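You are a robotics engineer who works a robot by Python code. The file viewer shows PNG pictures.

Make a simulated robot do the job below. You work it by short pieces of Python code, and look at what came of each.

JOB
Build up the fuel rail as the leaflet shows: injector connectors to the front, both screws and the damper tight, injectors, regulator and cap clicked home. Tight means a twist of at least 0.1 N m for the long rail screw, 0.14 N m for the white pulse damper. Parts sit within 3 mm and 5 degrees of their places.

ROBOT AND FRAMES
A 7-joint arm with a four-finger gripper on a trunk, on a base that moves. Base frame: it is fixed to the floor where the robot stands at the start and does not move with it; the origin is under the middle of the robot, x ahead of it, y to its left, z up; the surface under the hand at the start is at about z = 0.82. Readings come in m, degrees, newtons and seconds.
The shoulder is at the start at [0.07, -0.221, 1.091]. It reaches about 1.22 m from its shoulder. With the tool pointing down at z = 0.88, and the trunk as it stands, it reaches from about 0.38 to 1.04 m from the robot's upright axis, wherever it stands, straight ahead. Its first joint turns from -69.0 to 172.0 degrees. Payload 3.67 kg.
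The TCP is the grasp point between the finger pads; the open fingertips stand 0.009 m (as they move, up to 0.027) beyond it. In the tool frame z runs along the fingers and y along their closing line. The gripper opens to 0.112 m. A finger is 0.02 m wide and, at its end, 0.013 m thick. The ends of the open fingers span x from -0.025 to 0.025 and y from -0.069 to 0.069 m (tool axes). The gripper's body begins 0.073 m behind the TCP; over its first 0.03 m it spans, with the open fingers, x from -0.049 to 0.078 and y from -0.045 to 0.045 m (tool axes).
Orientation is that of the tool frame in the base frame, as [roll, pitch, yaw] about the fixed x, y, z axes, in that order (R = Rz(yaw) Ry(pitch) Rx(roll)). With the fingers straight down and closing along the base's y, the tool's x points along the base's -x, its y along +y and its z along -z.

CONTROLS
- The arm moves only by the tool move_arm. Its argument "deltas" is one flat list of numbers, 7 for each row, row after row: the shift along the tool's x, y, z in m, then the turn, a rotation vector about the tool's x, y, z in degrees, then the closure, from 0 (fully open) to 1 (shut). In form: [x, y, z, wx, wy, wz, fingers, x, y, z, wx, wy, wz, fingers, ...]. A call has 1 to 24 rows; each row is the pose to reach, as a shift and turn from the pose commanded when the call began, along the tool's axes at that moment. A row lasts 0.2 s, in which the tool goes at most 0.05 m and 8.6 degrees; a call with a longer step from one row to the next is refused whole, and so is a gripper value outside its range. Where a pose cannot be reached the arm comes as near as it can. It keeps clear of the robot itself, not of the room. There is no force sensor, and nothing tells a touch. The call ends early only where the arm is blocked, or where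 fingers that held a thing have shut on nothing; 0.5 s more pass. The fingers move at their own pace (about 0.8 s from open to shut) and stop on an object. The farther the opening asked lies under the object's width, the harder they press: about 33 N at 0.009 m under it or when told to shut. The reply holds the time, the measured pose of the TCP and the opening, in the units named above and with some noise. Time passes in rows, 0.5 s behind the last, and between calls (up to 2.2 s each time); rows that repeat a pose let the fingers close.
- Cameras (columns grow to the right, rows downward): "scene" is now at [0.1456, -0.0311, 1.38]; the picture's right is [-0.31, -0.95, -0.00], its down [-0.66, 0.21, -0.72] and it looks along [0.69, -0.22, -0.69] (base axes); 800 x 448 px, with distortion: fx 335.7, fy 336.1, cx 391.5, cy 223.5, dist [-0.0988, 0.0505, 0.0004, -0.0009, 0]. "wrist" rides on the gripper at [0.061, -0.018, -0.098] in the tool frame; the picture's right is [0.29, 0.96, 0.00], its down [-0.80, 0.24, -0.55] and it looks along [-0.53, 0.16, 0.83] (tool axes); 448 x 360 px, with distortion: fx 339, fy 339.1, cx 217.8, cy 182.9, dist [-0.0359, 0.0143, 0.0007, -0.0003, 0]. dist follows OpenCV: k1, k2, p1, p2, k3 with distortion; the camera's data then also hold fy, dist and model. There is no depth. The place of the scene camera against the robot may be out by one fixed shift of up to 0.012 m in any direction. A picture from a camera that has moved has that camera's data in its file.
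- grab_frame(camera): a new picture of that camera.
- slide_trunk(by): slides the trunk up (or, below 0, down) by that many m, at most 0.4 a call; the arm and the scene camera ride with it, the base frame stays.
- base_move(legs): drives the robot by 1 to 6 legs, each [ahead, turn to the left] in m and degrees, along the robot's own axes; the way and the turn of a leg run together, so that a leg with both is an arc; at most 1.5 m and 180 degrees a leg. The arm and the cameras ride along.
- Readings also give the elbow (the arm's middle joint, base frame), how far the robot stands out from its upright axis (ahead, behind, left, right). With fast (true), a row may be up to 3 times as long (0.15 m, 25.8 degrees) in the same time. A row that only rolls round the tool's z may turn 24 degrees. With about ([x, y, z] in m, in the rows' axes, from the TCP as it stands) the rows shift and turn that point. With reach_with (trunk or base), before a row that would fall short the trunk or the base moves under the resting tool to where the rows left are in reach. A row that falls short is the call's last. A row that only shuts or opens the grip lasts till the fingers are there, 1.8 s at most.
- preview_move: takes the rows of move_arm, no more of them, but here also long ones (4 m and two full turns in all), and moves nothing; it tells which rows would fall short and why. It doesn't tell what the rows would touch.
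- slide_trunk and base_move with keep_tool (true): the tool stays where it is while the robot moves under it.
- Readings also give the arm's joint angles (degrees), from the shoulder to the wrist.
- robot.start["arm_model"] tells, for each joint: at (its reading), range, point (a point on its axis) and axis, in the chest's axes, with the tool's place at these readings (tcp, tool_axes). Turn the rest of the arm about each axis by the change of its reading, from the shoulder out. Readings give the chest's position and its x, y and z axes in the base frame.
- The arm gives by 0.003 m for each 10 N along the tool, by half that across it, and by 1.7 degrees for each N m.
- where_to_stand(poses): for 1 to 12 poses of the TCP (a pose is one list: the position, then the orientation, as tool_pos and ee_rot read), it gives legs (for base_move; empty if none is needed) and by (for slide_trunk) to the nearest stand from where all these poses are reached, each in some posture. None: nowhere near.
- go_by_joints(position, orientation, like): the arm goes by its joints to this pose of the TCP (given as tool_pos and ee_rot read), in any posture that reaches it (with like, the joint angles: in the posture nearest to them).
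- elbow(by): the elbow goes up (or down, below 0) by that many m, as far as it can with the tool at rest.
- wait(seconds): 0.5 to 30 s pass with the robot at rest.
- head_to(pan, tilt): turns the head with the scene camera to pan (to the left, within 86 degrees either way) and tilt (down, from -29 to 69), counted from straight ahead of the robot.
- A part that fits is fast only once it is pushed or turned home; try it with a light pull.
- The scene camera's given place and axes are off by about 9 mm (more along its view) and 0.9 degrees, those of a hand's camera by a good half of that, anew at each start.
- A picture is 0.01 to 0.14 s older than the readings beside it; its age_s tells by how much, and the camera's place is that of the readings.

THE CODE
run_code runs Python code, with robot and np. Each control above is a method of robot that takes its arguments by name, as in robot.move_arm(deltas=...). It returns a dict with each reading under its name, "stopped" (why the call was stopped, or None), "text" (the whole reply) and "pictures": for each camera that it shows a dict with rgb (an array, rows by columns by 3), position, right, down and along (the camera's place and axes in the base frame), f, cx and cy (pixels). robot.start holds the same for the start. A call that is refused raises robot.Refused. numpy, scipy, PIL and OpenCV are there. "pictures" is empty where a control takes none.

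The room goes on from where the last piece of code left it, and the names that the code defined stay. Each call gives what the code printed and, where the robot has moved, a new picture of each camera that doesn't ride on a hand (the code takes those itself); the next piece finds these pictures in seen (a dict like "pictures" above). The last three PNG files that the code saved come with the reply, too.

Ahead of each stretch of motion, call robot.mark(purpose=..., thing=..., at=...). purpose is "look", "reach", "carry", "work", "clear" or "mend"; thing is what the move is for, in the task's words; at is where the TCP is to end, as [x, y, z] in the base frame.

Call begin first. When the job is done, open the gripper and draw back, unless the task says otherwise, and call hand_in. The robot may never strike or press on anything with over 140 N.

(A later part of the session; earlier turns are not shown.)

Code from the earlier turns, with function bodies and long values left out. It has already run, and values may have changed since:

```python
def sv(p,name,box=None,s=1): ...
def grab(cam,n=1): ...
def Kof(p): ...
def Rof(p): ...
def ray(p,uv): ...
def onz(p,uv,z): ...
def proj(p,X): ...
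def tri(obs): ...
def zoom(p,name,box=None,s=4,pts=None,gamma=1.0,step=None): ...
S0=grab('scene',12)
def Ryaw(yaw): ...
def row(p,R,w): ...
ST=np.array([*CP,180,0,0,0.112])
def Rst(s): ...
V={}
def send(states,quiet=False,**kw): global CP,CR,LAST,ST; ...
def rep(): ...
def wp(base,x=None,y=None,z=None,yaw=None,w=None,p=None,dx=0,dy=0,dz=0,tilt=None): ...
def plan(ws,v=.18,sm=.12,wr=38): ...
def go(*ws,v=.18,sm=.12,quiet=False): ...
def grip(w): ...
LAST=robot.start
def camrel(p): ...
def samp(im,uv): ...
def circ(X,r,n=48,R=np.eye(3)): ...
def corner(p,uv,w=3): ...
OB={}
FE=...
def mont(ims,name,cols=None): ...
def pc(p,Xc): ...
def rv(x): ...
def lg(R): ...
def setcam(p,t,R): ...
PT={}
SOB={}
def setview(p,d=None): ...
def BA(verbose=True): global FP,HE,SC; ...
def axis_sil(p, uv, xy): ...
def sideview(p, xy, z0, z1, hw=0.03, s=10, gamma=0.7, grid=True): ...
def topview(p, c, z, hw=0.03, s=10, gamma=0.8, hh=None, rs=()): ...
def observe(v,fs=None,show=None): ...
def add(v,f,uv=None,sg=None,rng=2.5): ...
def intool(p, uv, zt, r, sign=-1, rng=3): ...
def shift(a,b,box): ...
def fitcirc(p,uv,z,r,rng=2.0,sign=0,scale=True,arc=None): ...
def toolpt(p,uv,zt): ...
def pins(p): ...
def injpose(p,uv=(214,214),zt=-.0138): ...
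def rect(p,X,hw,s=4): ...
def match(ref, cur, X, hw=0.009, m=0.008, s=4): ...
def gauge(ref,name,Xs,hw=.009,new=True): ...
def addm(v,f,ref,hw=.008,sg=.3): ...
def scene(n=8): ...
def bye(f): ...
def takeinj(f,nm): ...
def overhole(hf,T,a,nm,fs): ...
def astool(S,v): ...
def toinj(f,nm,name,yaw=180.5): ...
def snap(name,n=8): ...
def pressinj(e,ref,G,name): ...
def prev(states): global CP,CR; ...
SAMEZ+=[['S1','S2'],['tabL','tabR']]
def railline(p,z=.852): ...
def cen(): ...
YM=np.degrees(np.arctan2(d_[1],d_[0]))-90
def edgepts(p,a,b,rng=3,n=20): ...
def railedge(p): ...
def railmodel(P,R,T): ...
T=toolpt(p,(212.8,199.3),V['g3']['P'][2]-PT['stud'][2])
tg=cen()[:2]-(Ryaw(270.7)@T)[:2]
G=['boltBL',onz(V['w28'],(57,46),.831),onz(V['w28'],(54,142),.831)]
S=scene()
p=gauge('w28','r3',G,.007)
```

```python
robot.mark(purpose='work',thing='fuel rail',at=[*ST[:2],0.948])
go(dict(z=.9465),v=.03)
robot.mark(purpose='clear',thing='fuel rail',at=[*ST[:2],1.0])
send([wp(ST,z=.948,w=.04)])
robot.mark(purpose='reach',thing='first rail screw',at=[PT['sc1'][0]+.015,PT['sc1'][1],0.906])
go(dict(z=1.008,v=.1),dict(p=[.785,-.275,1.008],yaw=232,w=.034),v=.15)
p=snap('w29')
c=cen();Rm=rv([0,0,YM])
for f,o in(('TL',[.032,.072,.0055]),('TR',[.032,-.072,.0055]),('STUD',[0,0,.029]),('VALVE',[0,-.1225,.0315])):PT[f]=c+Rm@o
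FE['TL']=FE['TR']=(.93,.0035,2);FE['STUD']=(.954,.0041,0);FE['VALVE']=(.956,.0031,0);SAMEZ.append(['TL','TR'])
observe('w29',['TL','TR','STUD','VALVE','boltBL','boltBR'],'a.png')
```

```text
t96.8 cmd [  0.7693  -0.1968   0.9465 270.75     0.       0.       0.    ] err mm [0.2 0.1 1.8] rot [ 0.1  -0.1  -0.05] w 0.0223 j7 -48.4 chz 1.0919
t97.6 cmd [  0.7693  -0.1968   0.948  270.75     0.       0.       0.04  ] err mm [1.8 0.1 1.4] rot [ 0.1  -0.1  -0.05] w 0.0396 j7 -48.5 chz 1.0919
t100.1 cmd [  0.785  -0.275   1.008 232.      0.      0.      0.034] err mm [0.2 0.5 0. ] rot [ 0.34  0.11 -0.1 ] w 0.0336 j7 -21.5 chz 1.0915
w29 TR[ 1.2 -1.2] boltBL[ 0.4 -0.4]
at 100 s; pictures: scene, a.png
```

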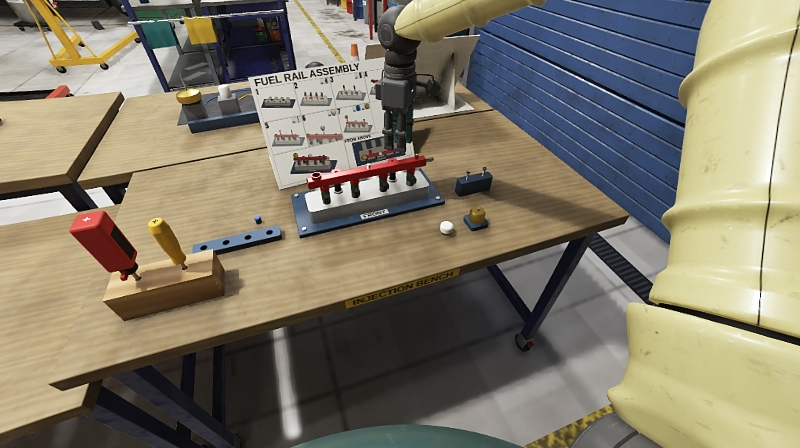

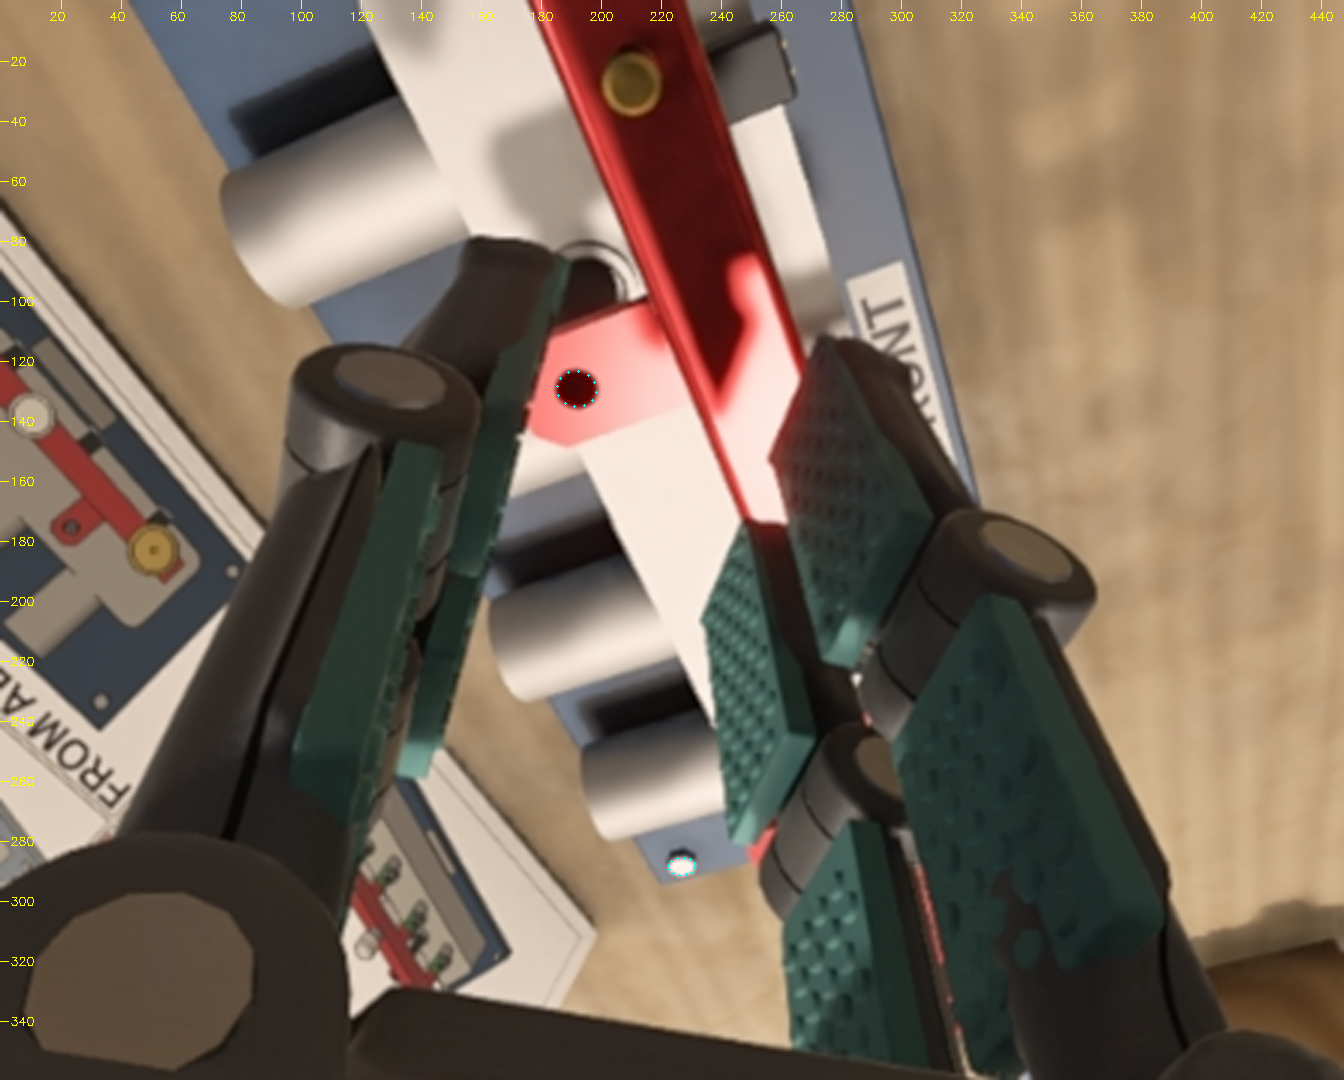

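```python
u,rr,e_=fitcirc(p,(210,27.7),.956,.0031,sign=1);print(u,rr,e_,onz(p,u,.9565));OB['w29','VALVE']=(u,.3)
print(PT['sc1'],PT['sc2'])
go(dict(p=[.772,-.43,.975],yaw=185),dict(p=[PT['sc1'][0]+.015,PT['sc1'][1],.926],yaw=180.5,w=.03,v=.1),v=.16)
p=snap('w30');zoom(p,'a.png',None,3,proj(p,[PT['sc1'],PT['sc2']]))
mont([sideview(p,PT['sc1'],.85,.90,.015,14),sideview(V['w16'],PT['sc2'],.85,.90,.015,14),sideview(V['w17'],PT['sc2'],.85,.90,.015,14)],'b.png')
mont([topview(p,PT[f],PT[f][2],.01,25,1.2,rs=(4.75,)) for f in('sc1','sc2')],'c.png')
```

```text
[210.2737  28.1111] 0.002945357115716467 0.08947696925042119 [ 0.7698 -0.3175  0.9565]
[ 0.7519 -0.4615  0.8879] [ 0.7526 -0.5115  0.8879]
t102.6 cmd [  0.7669  -0.4615   0.926  180.5      0.       0.       0.03  ] err mm [0.3 0.1 0.7] rot [0.3 0.  0.1] w 0.0304 j7 12.3 chz 1.092
at 103 s; pictures: scene, a.png, b.png, c.png
```

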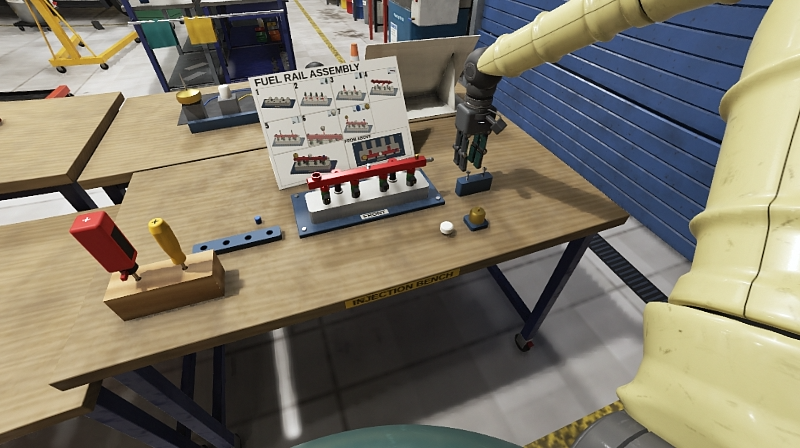

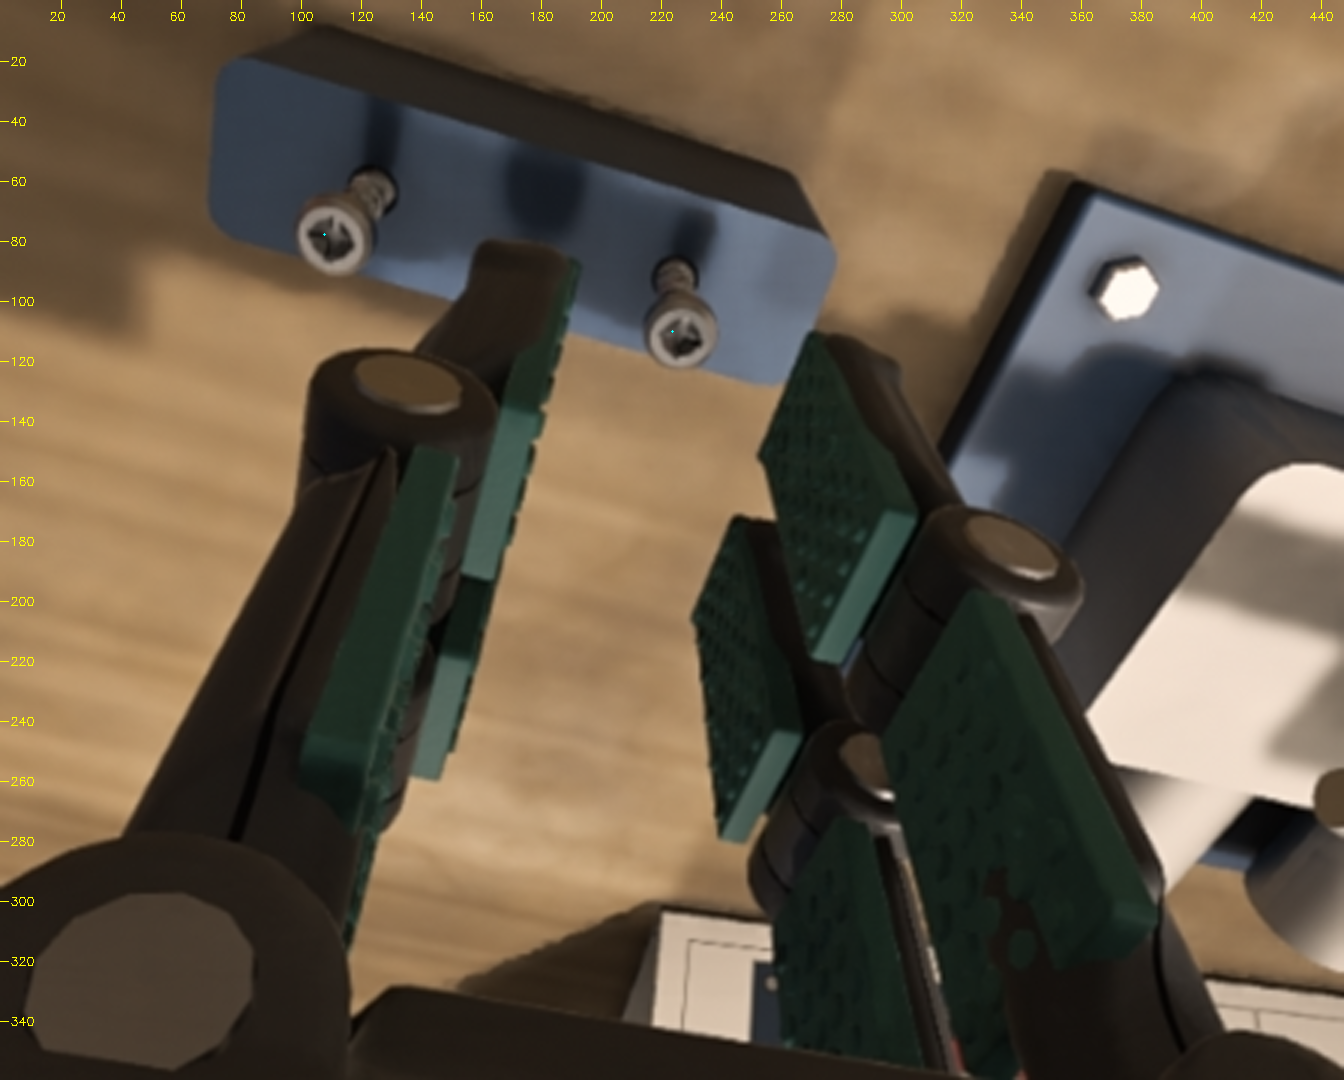

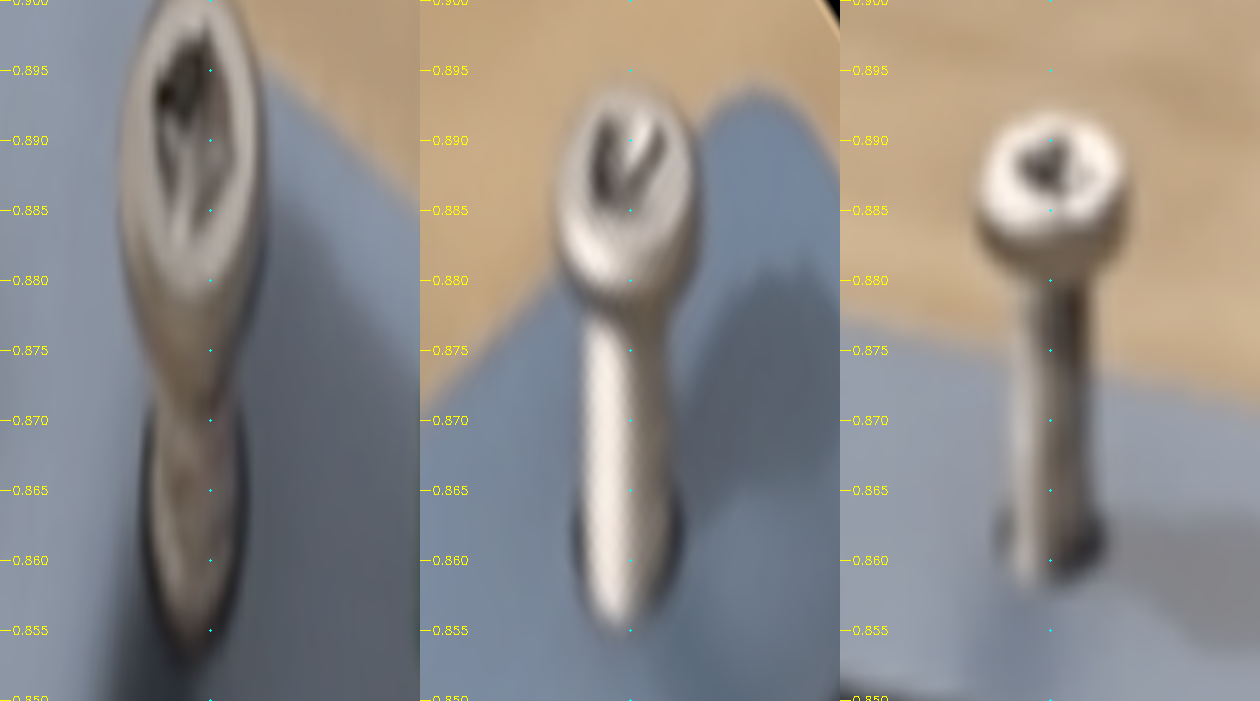

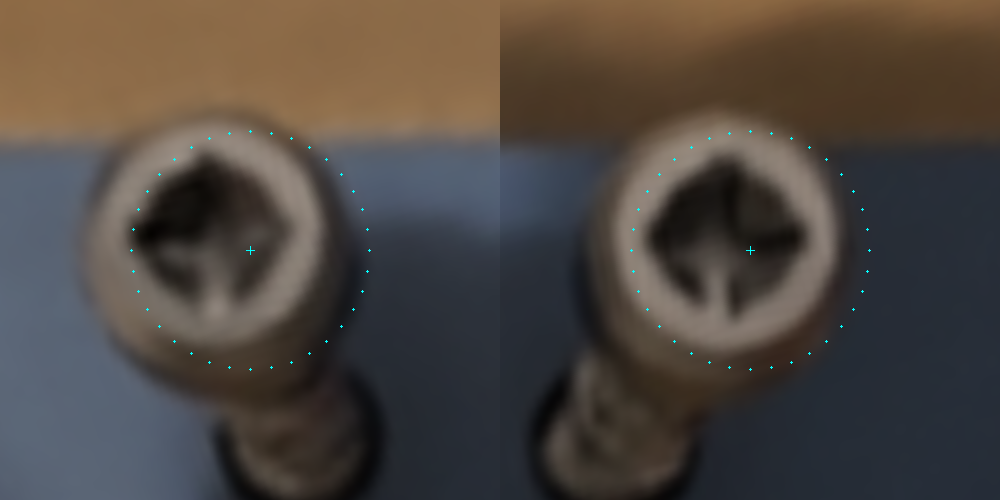

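```python
for f,o in(('sc1',(.0007,.0015)),('sc2',(.0007,.001))):OB['w30',f]=(proj(p,PT[f]+[*o,0]),.25)
addm('w30','boltFR','w16');BA(['sc1','sc2']);print(p['d'])
X=onz(p,OB['w30','sc1'][0],PT['sc1'][2]);c=X-p['P']-p['R']@[.015,0,0];print(c)
go(dict(z=.9068,dx=c[0],dy=c[1],w=.024),v=.05);grip(0)
p=snap('g4');zoom(p,'a.png',(170,50,290,170),7,gamma=.6);
```

```text
w30 boltFR match 0.96 [1.1 1. ]
HE [ 5.21 -1.88 -3.63 -0.49  0.33 -0.34] [0.29 0.16 0.78 0.05 0.07 0.04] SC [-20.13  -1.25  11.68  -0.13  -0.21  -1.07] rms 0.34 fing rms 0.52 [24.9  5.   0.4 56.6  9.2 43.1 19.2 30.3 24.6 19.6 26.5]
bad []
sc1 [ 0.7523 -0.4609  0.8879] [0.55 0.36 1.15]
sc2 [ 0.753  -0.5112  0.8879] [0.57 0.39 1.15]
[ 0.0404 -0.6451  0.2024  0.1866 -0.0193 -0.0088]
[ 0.0003  0.0014 -0.0383]
t104.0 cmd [  0.7672  -0.4601   0.9068 180.5      0.       0.       0.024 ] err mm [ 1.4 -1.6  0.2] rot [ 0.1  0.1 -0. ] w 0.0237 j7 12.6 chz 1.092
t104.8 cmd [  0.7672  -0.4601   0.9068 180.5      0.       0.       0.    ] err mm [ 1.8 -1.2 -0.3] rot [ 0.1  0.1 -0. ] w 0.0109 j7 12.6 chz 1.092
at 105 s; pictures: scene, a.png
```

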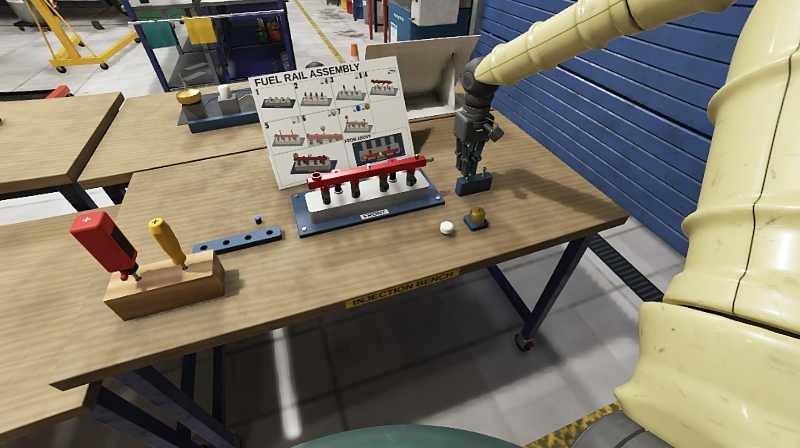

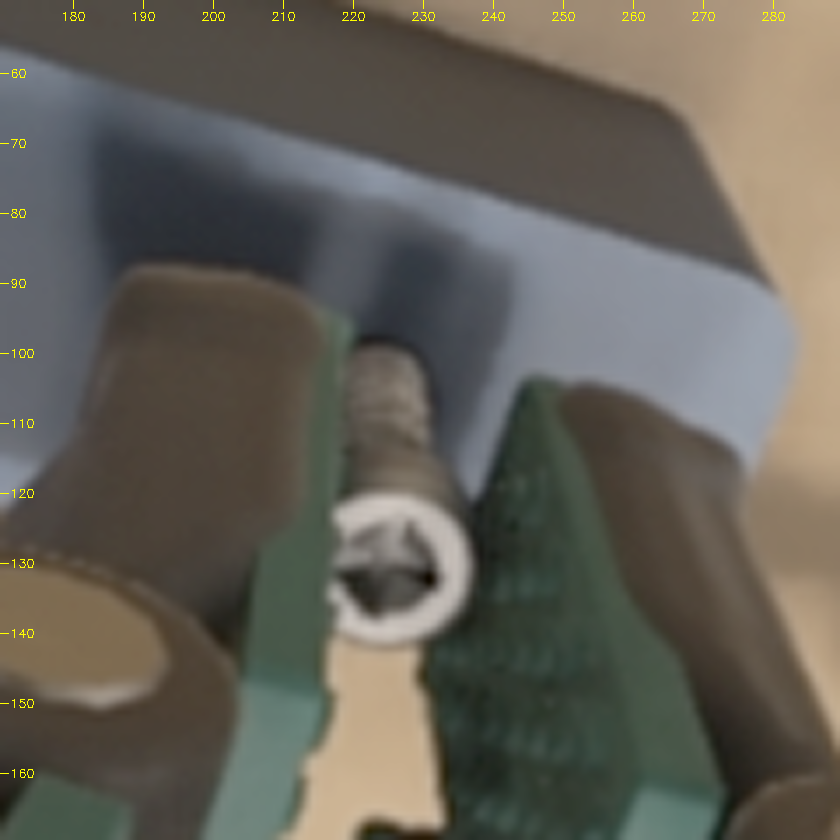

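```python
robot.mark(purpose='carry',thing='first rail screw',at=[PT['TR'][0]+.015,PT['TR'][1],0.96])
go(dict(dz=.055,v=.08),dict(p=[.812,-.39,1.03]),dict(p=[.818,-.279,1.036]),v=.16)
p=snap('w31');observe('w31',['TL','TR','STUD','VALVE','boltBL','boltBR'],'a.png')
S=scene();X=p['P']+p['R']@[.016,0,0];mont([sideview(S,X,.92,1.03,.02,8),zoom(p,None,(190,60,270,150),10,gamma=.8)],'b.png')
```

```text
t107.7 cmd [  0.818  -0.279   1.036 180.5     0.      0.      0.   ] err mm [1.3 0.3 2.3] rot [ 0.1  0.1 -0.1] w 0.0109 j7 20.3 chz 1.0923
w31 TL[0.6 0.1] STUD[1.8 0.1] boltBL[0.8 0.6] boltBR[1.  0.8]
at 108 s; pictures: scene, a.png, b.png
```

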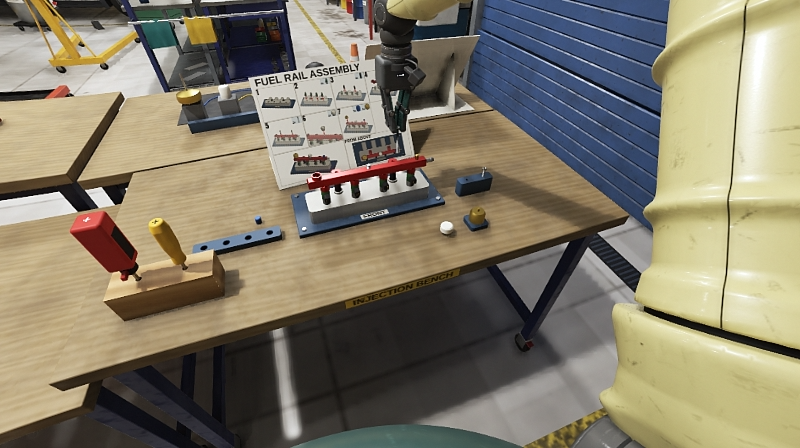

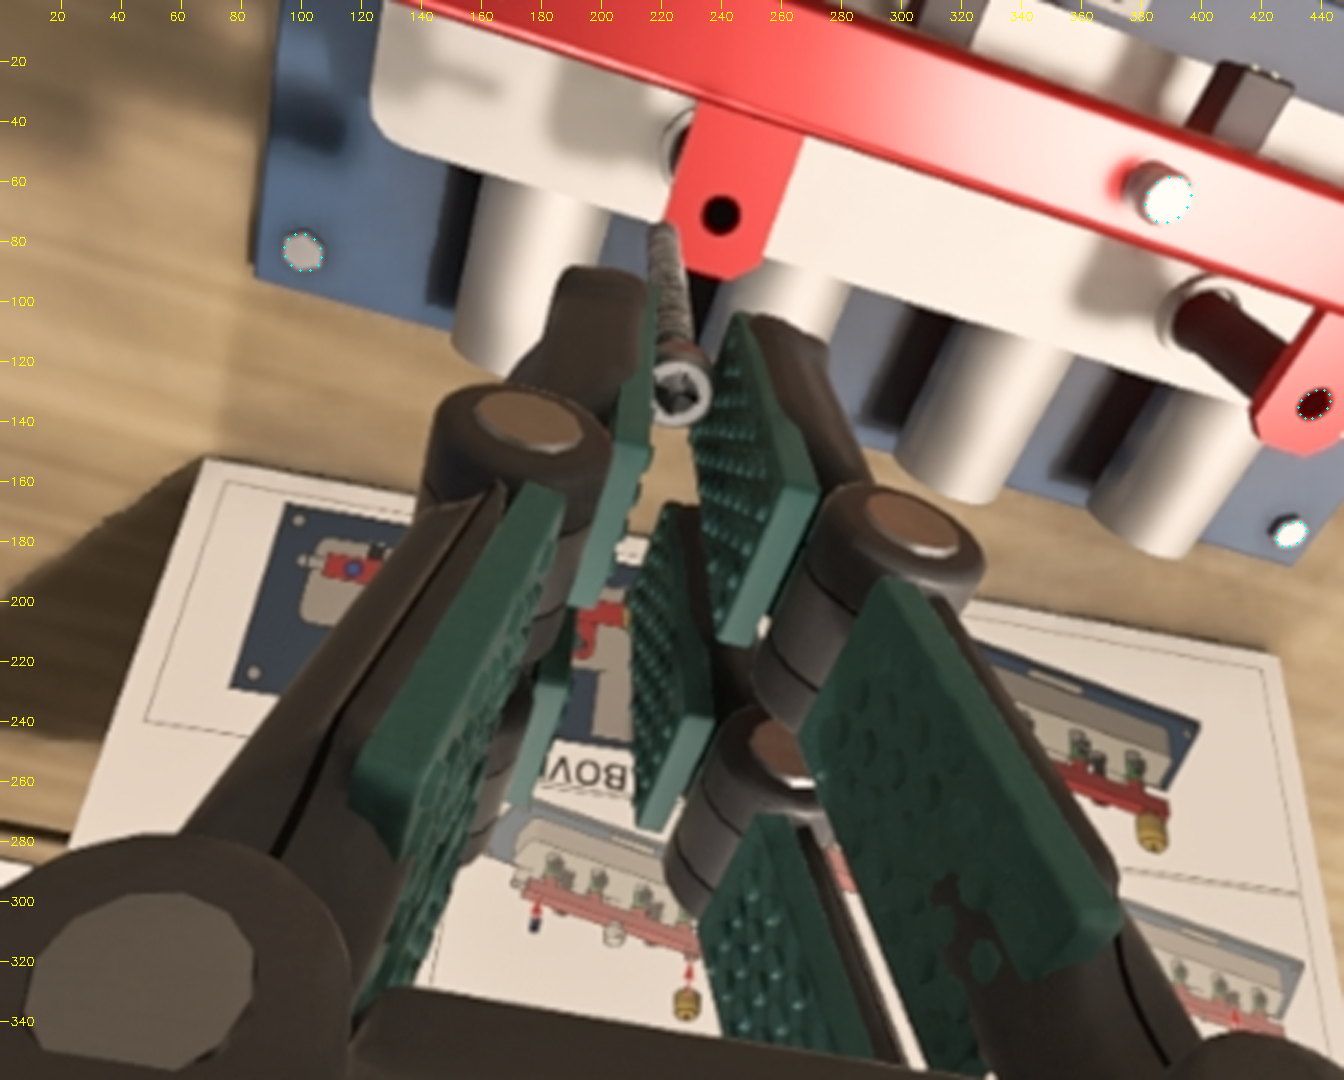

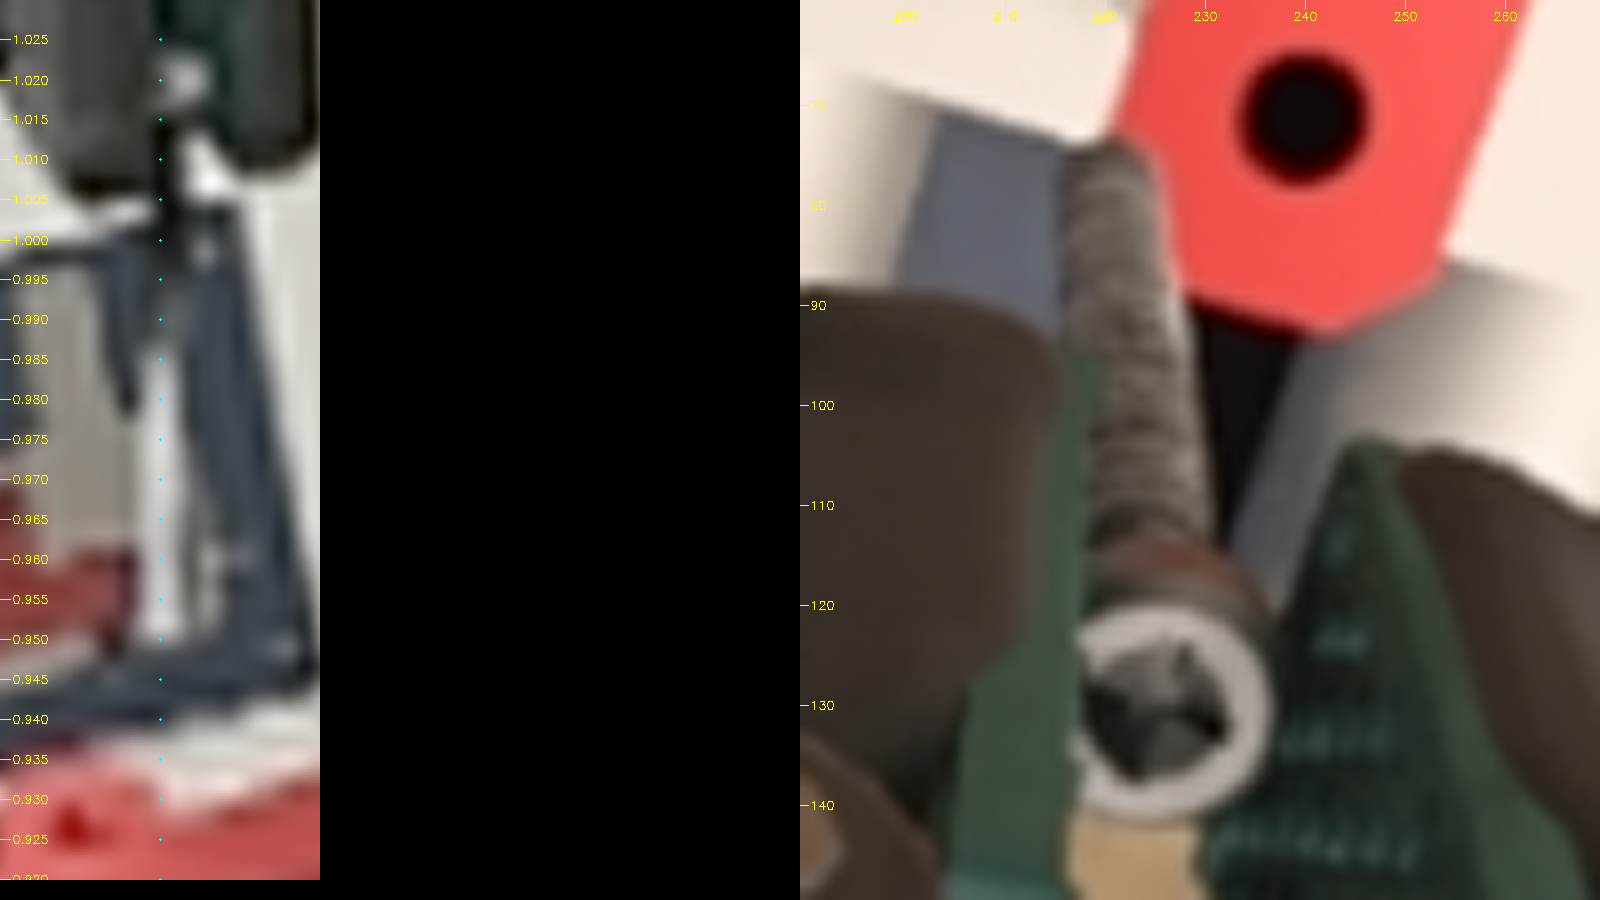

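```python
FE['TL']=FE['TR']=(.93,.0036,1);add('w31','TR');add('w29','TR');add('w31','TL');FE['STUD']=(.954,.0041,-1)
SAMEZ.append(['STUD']);SOB['STUD']=(proj(S0,PT['STUD']),1.5);SOB['VALVE']=(proj(S0,PT['VALVE']),1.5)
BA(['TR','TL','b1','b2','STUD','VALVE']);print(p['d'])
Hd=toolpt(p,(225.3,130.8),.0189);Tp=toolpt(p,(220.4,78.6),.0857);print(Hd,Tp)
def screwpts(p,Hd,Tp):return proj(p,p['P']+np.concatenate([circ(Tp,.0029,16),circ(Hd,.0044,16),circ(Hd*.5+Tp*.5,.0029,16)])@p['R'].T)
tg=PT['TR'][:2]-(Ryaw(180.5)@Tp)[:2]
go(dict(p=[*(tg-p['d'][:2]*.0007),PT['TR'][2]+.0863+.003]),v=.04)
p=snap('w32');observe('w32',['TL','STUD','boltBL','boltBR']);BA(['TR']);print(p['d']);e=PT['TR']-p['P']-p['R']@Tp;print(e*1e3)
mont([zoom(V['w31'],None,(195,60,255,150),10,screwpts(V['w31'],Hd,Tp),gamma=.8),zoom(p,None,(195,60,255,150),10,proj(p,circ(PT['TR'],.0036,16)),gamma=.8)],'b.png')
```

```text
w31 TR [259.6  78.2] [0.3 1.1] r 4.89 e 0.4
w29 TR [191.8 129.3] [ 0.1 -0. ] r 5.68 e 0.05
w31 TL [437.9 134.2] [ 0.7 -0.1] r 4.02 e 0.08
HE [ 5.2  -1.89 -3.62 -0.5   0.33 -0.34] [0.29 0.16 0.78 0.05 0.07 0.04] SC [-20.07  -1.26  11.64  -0.13  -0.21  -1.07] rms 0.33 fing rms 0.52 [24.9  5.   0.4 56.6  9.2 43.1 19.2 30.3 24.6 19.6 26.5]
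bad []
STUD [ 0.7687 -0.1958  0.9541] [0.45 1.94 3.5 ]
TL [ 0.8156 -0.0667  0.8624] [0.77 2.64 2.97]
TR [ 0.8177 -0.2404  0.8624] [0.73 0.87 2.97]
VALVE [ 0.7705 -0.3178  0.9566] [0.47 0.75 4.26]
b1 [ 0.8009 -0.1231  0.8701] [0.25 0.24 0.86]
b2 [ 0.8022 -0.2672  0.8701] [0.29 0.25 0.87]
[ 0.5223 -0.4961  1.0215  0.0461  0.021  -0.0972]
[0.0145 0.0003 0.0189] [ 0.015  -0.0007  0.0857]
t110.7 cmd [  0.8324  -0.2393   0.9517 180.5      0.       0.       0.    ] err mm [ 0.6 -1.2  0.4] rot [ 0.2  0.1 -0.1] w 0.0097 j7 23.1 chz 1.0916
w32 STUD[1.4 2.9]
HE [ 5.21 -1.89 -3.63 -0.5   0.33 -0.34] [0.29 0.16 0.78 0.05 0.07 0.04] SC [-20.1   -1.31  11.68  -0.13  -0.21  -1.06] rms 0.33 fing rms 0.52 [24.9  5.   0.4 56.6  9.2 43.1 19.2 30.3 24.6 19.6 26.5]
bad []
TR [ 0.8179 -0.2402  0.8618] [0.7  0.82 2.9 ]
[-0.0445 -1.0786 -0.1217  0.102   0.0337 -0.0356]
[ 0.6491  0.8453 -4.1208]
at 111 s; pictures: scene, b.png
```

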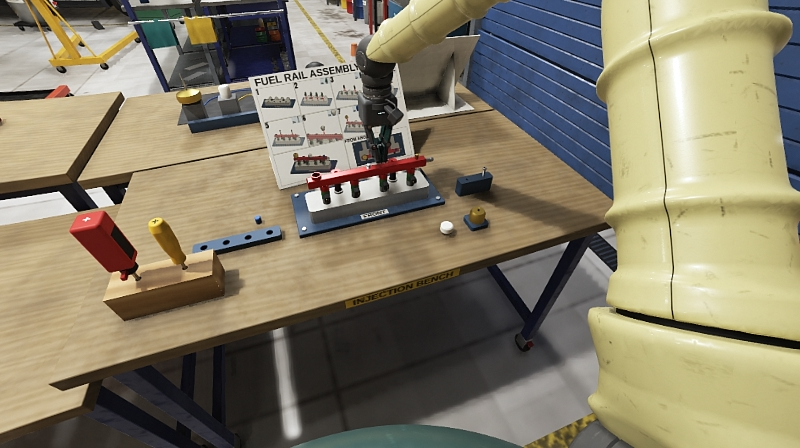

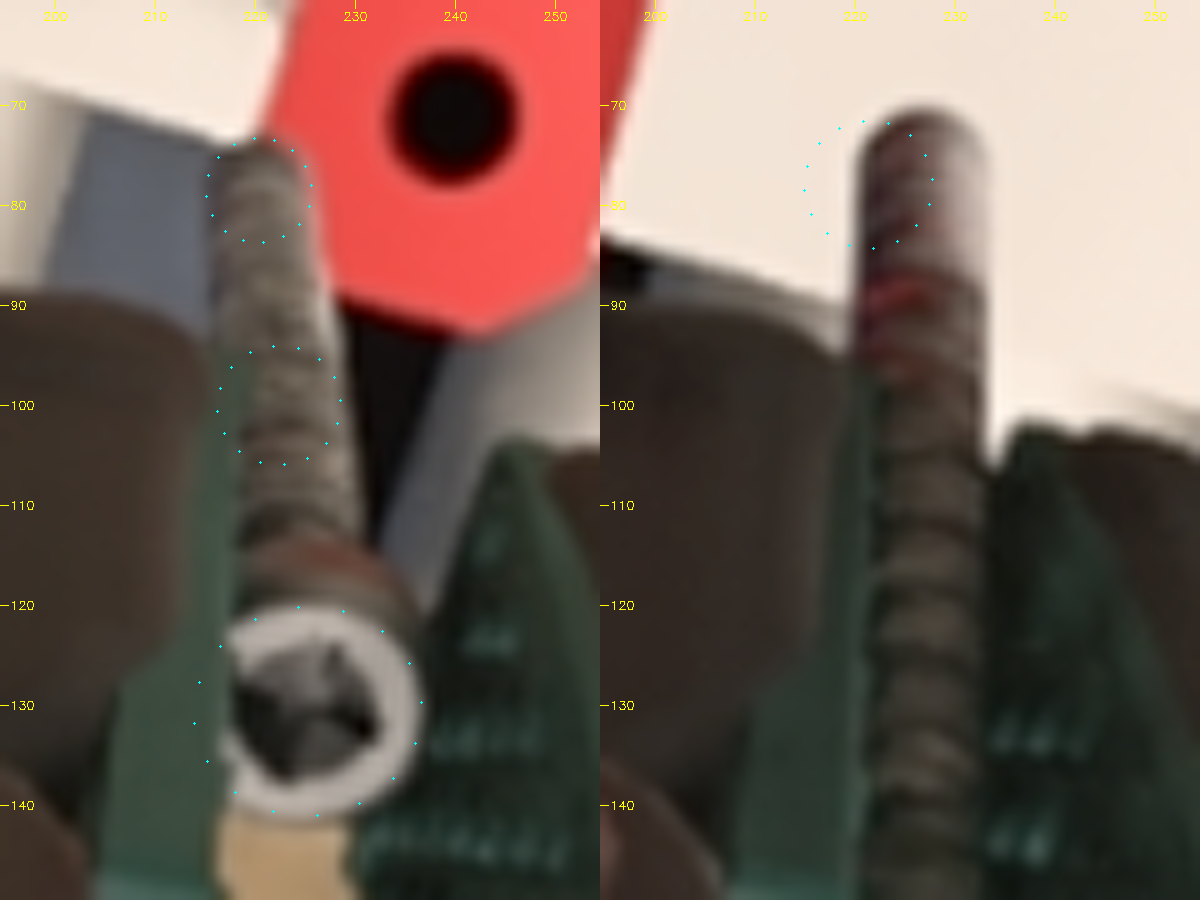

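```python
zoom(p,'a.png',None,3,gamma=.7)
S=scene();zoom(S,'b.png',(290,120,450,220),9,proj(S,railmodel(V['r2']['P'],V['r2']['R'],T)))
zoom(p,'c.png',(170,60,290,270),6,gamma=.5);print(LAST['text'])
```

```text
t: 110.7
tool_pos: [0.833, -0.2405, 0.9521]
ee_rot: [179.8, -0.1, -179.6]
grip_width: 0.0097
joint angles: [135.0, 20.0, 21.4, 88.6, -35.3, -56.3, 23.1]
elbow: [0.4453, -0.384, 1.4181]
joints allow a turn about the tool's z of: [190.0, -210.0]
trunk travel left (down, up): [-0.539, 0.301]
robot x, y, heading: [0.0047, 0.0009, -0.2]
stands out: [0.898, 0.28, 0.3, 0.476]
chest position: [0.0001, -0.0006, 1.0916]
chest axes: [[1.0, 0.0001, -0.0001], [-0.0001, 1.0, 0.0005], [0.0001, -0.0005, 1.0]]
head pan, tilt: [-17.9, 43.7]
at 111 s; pictures: a.png, b.png, c.png
```

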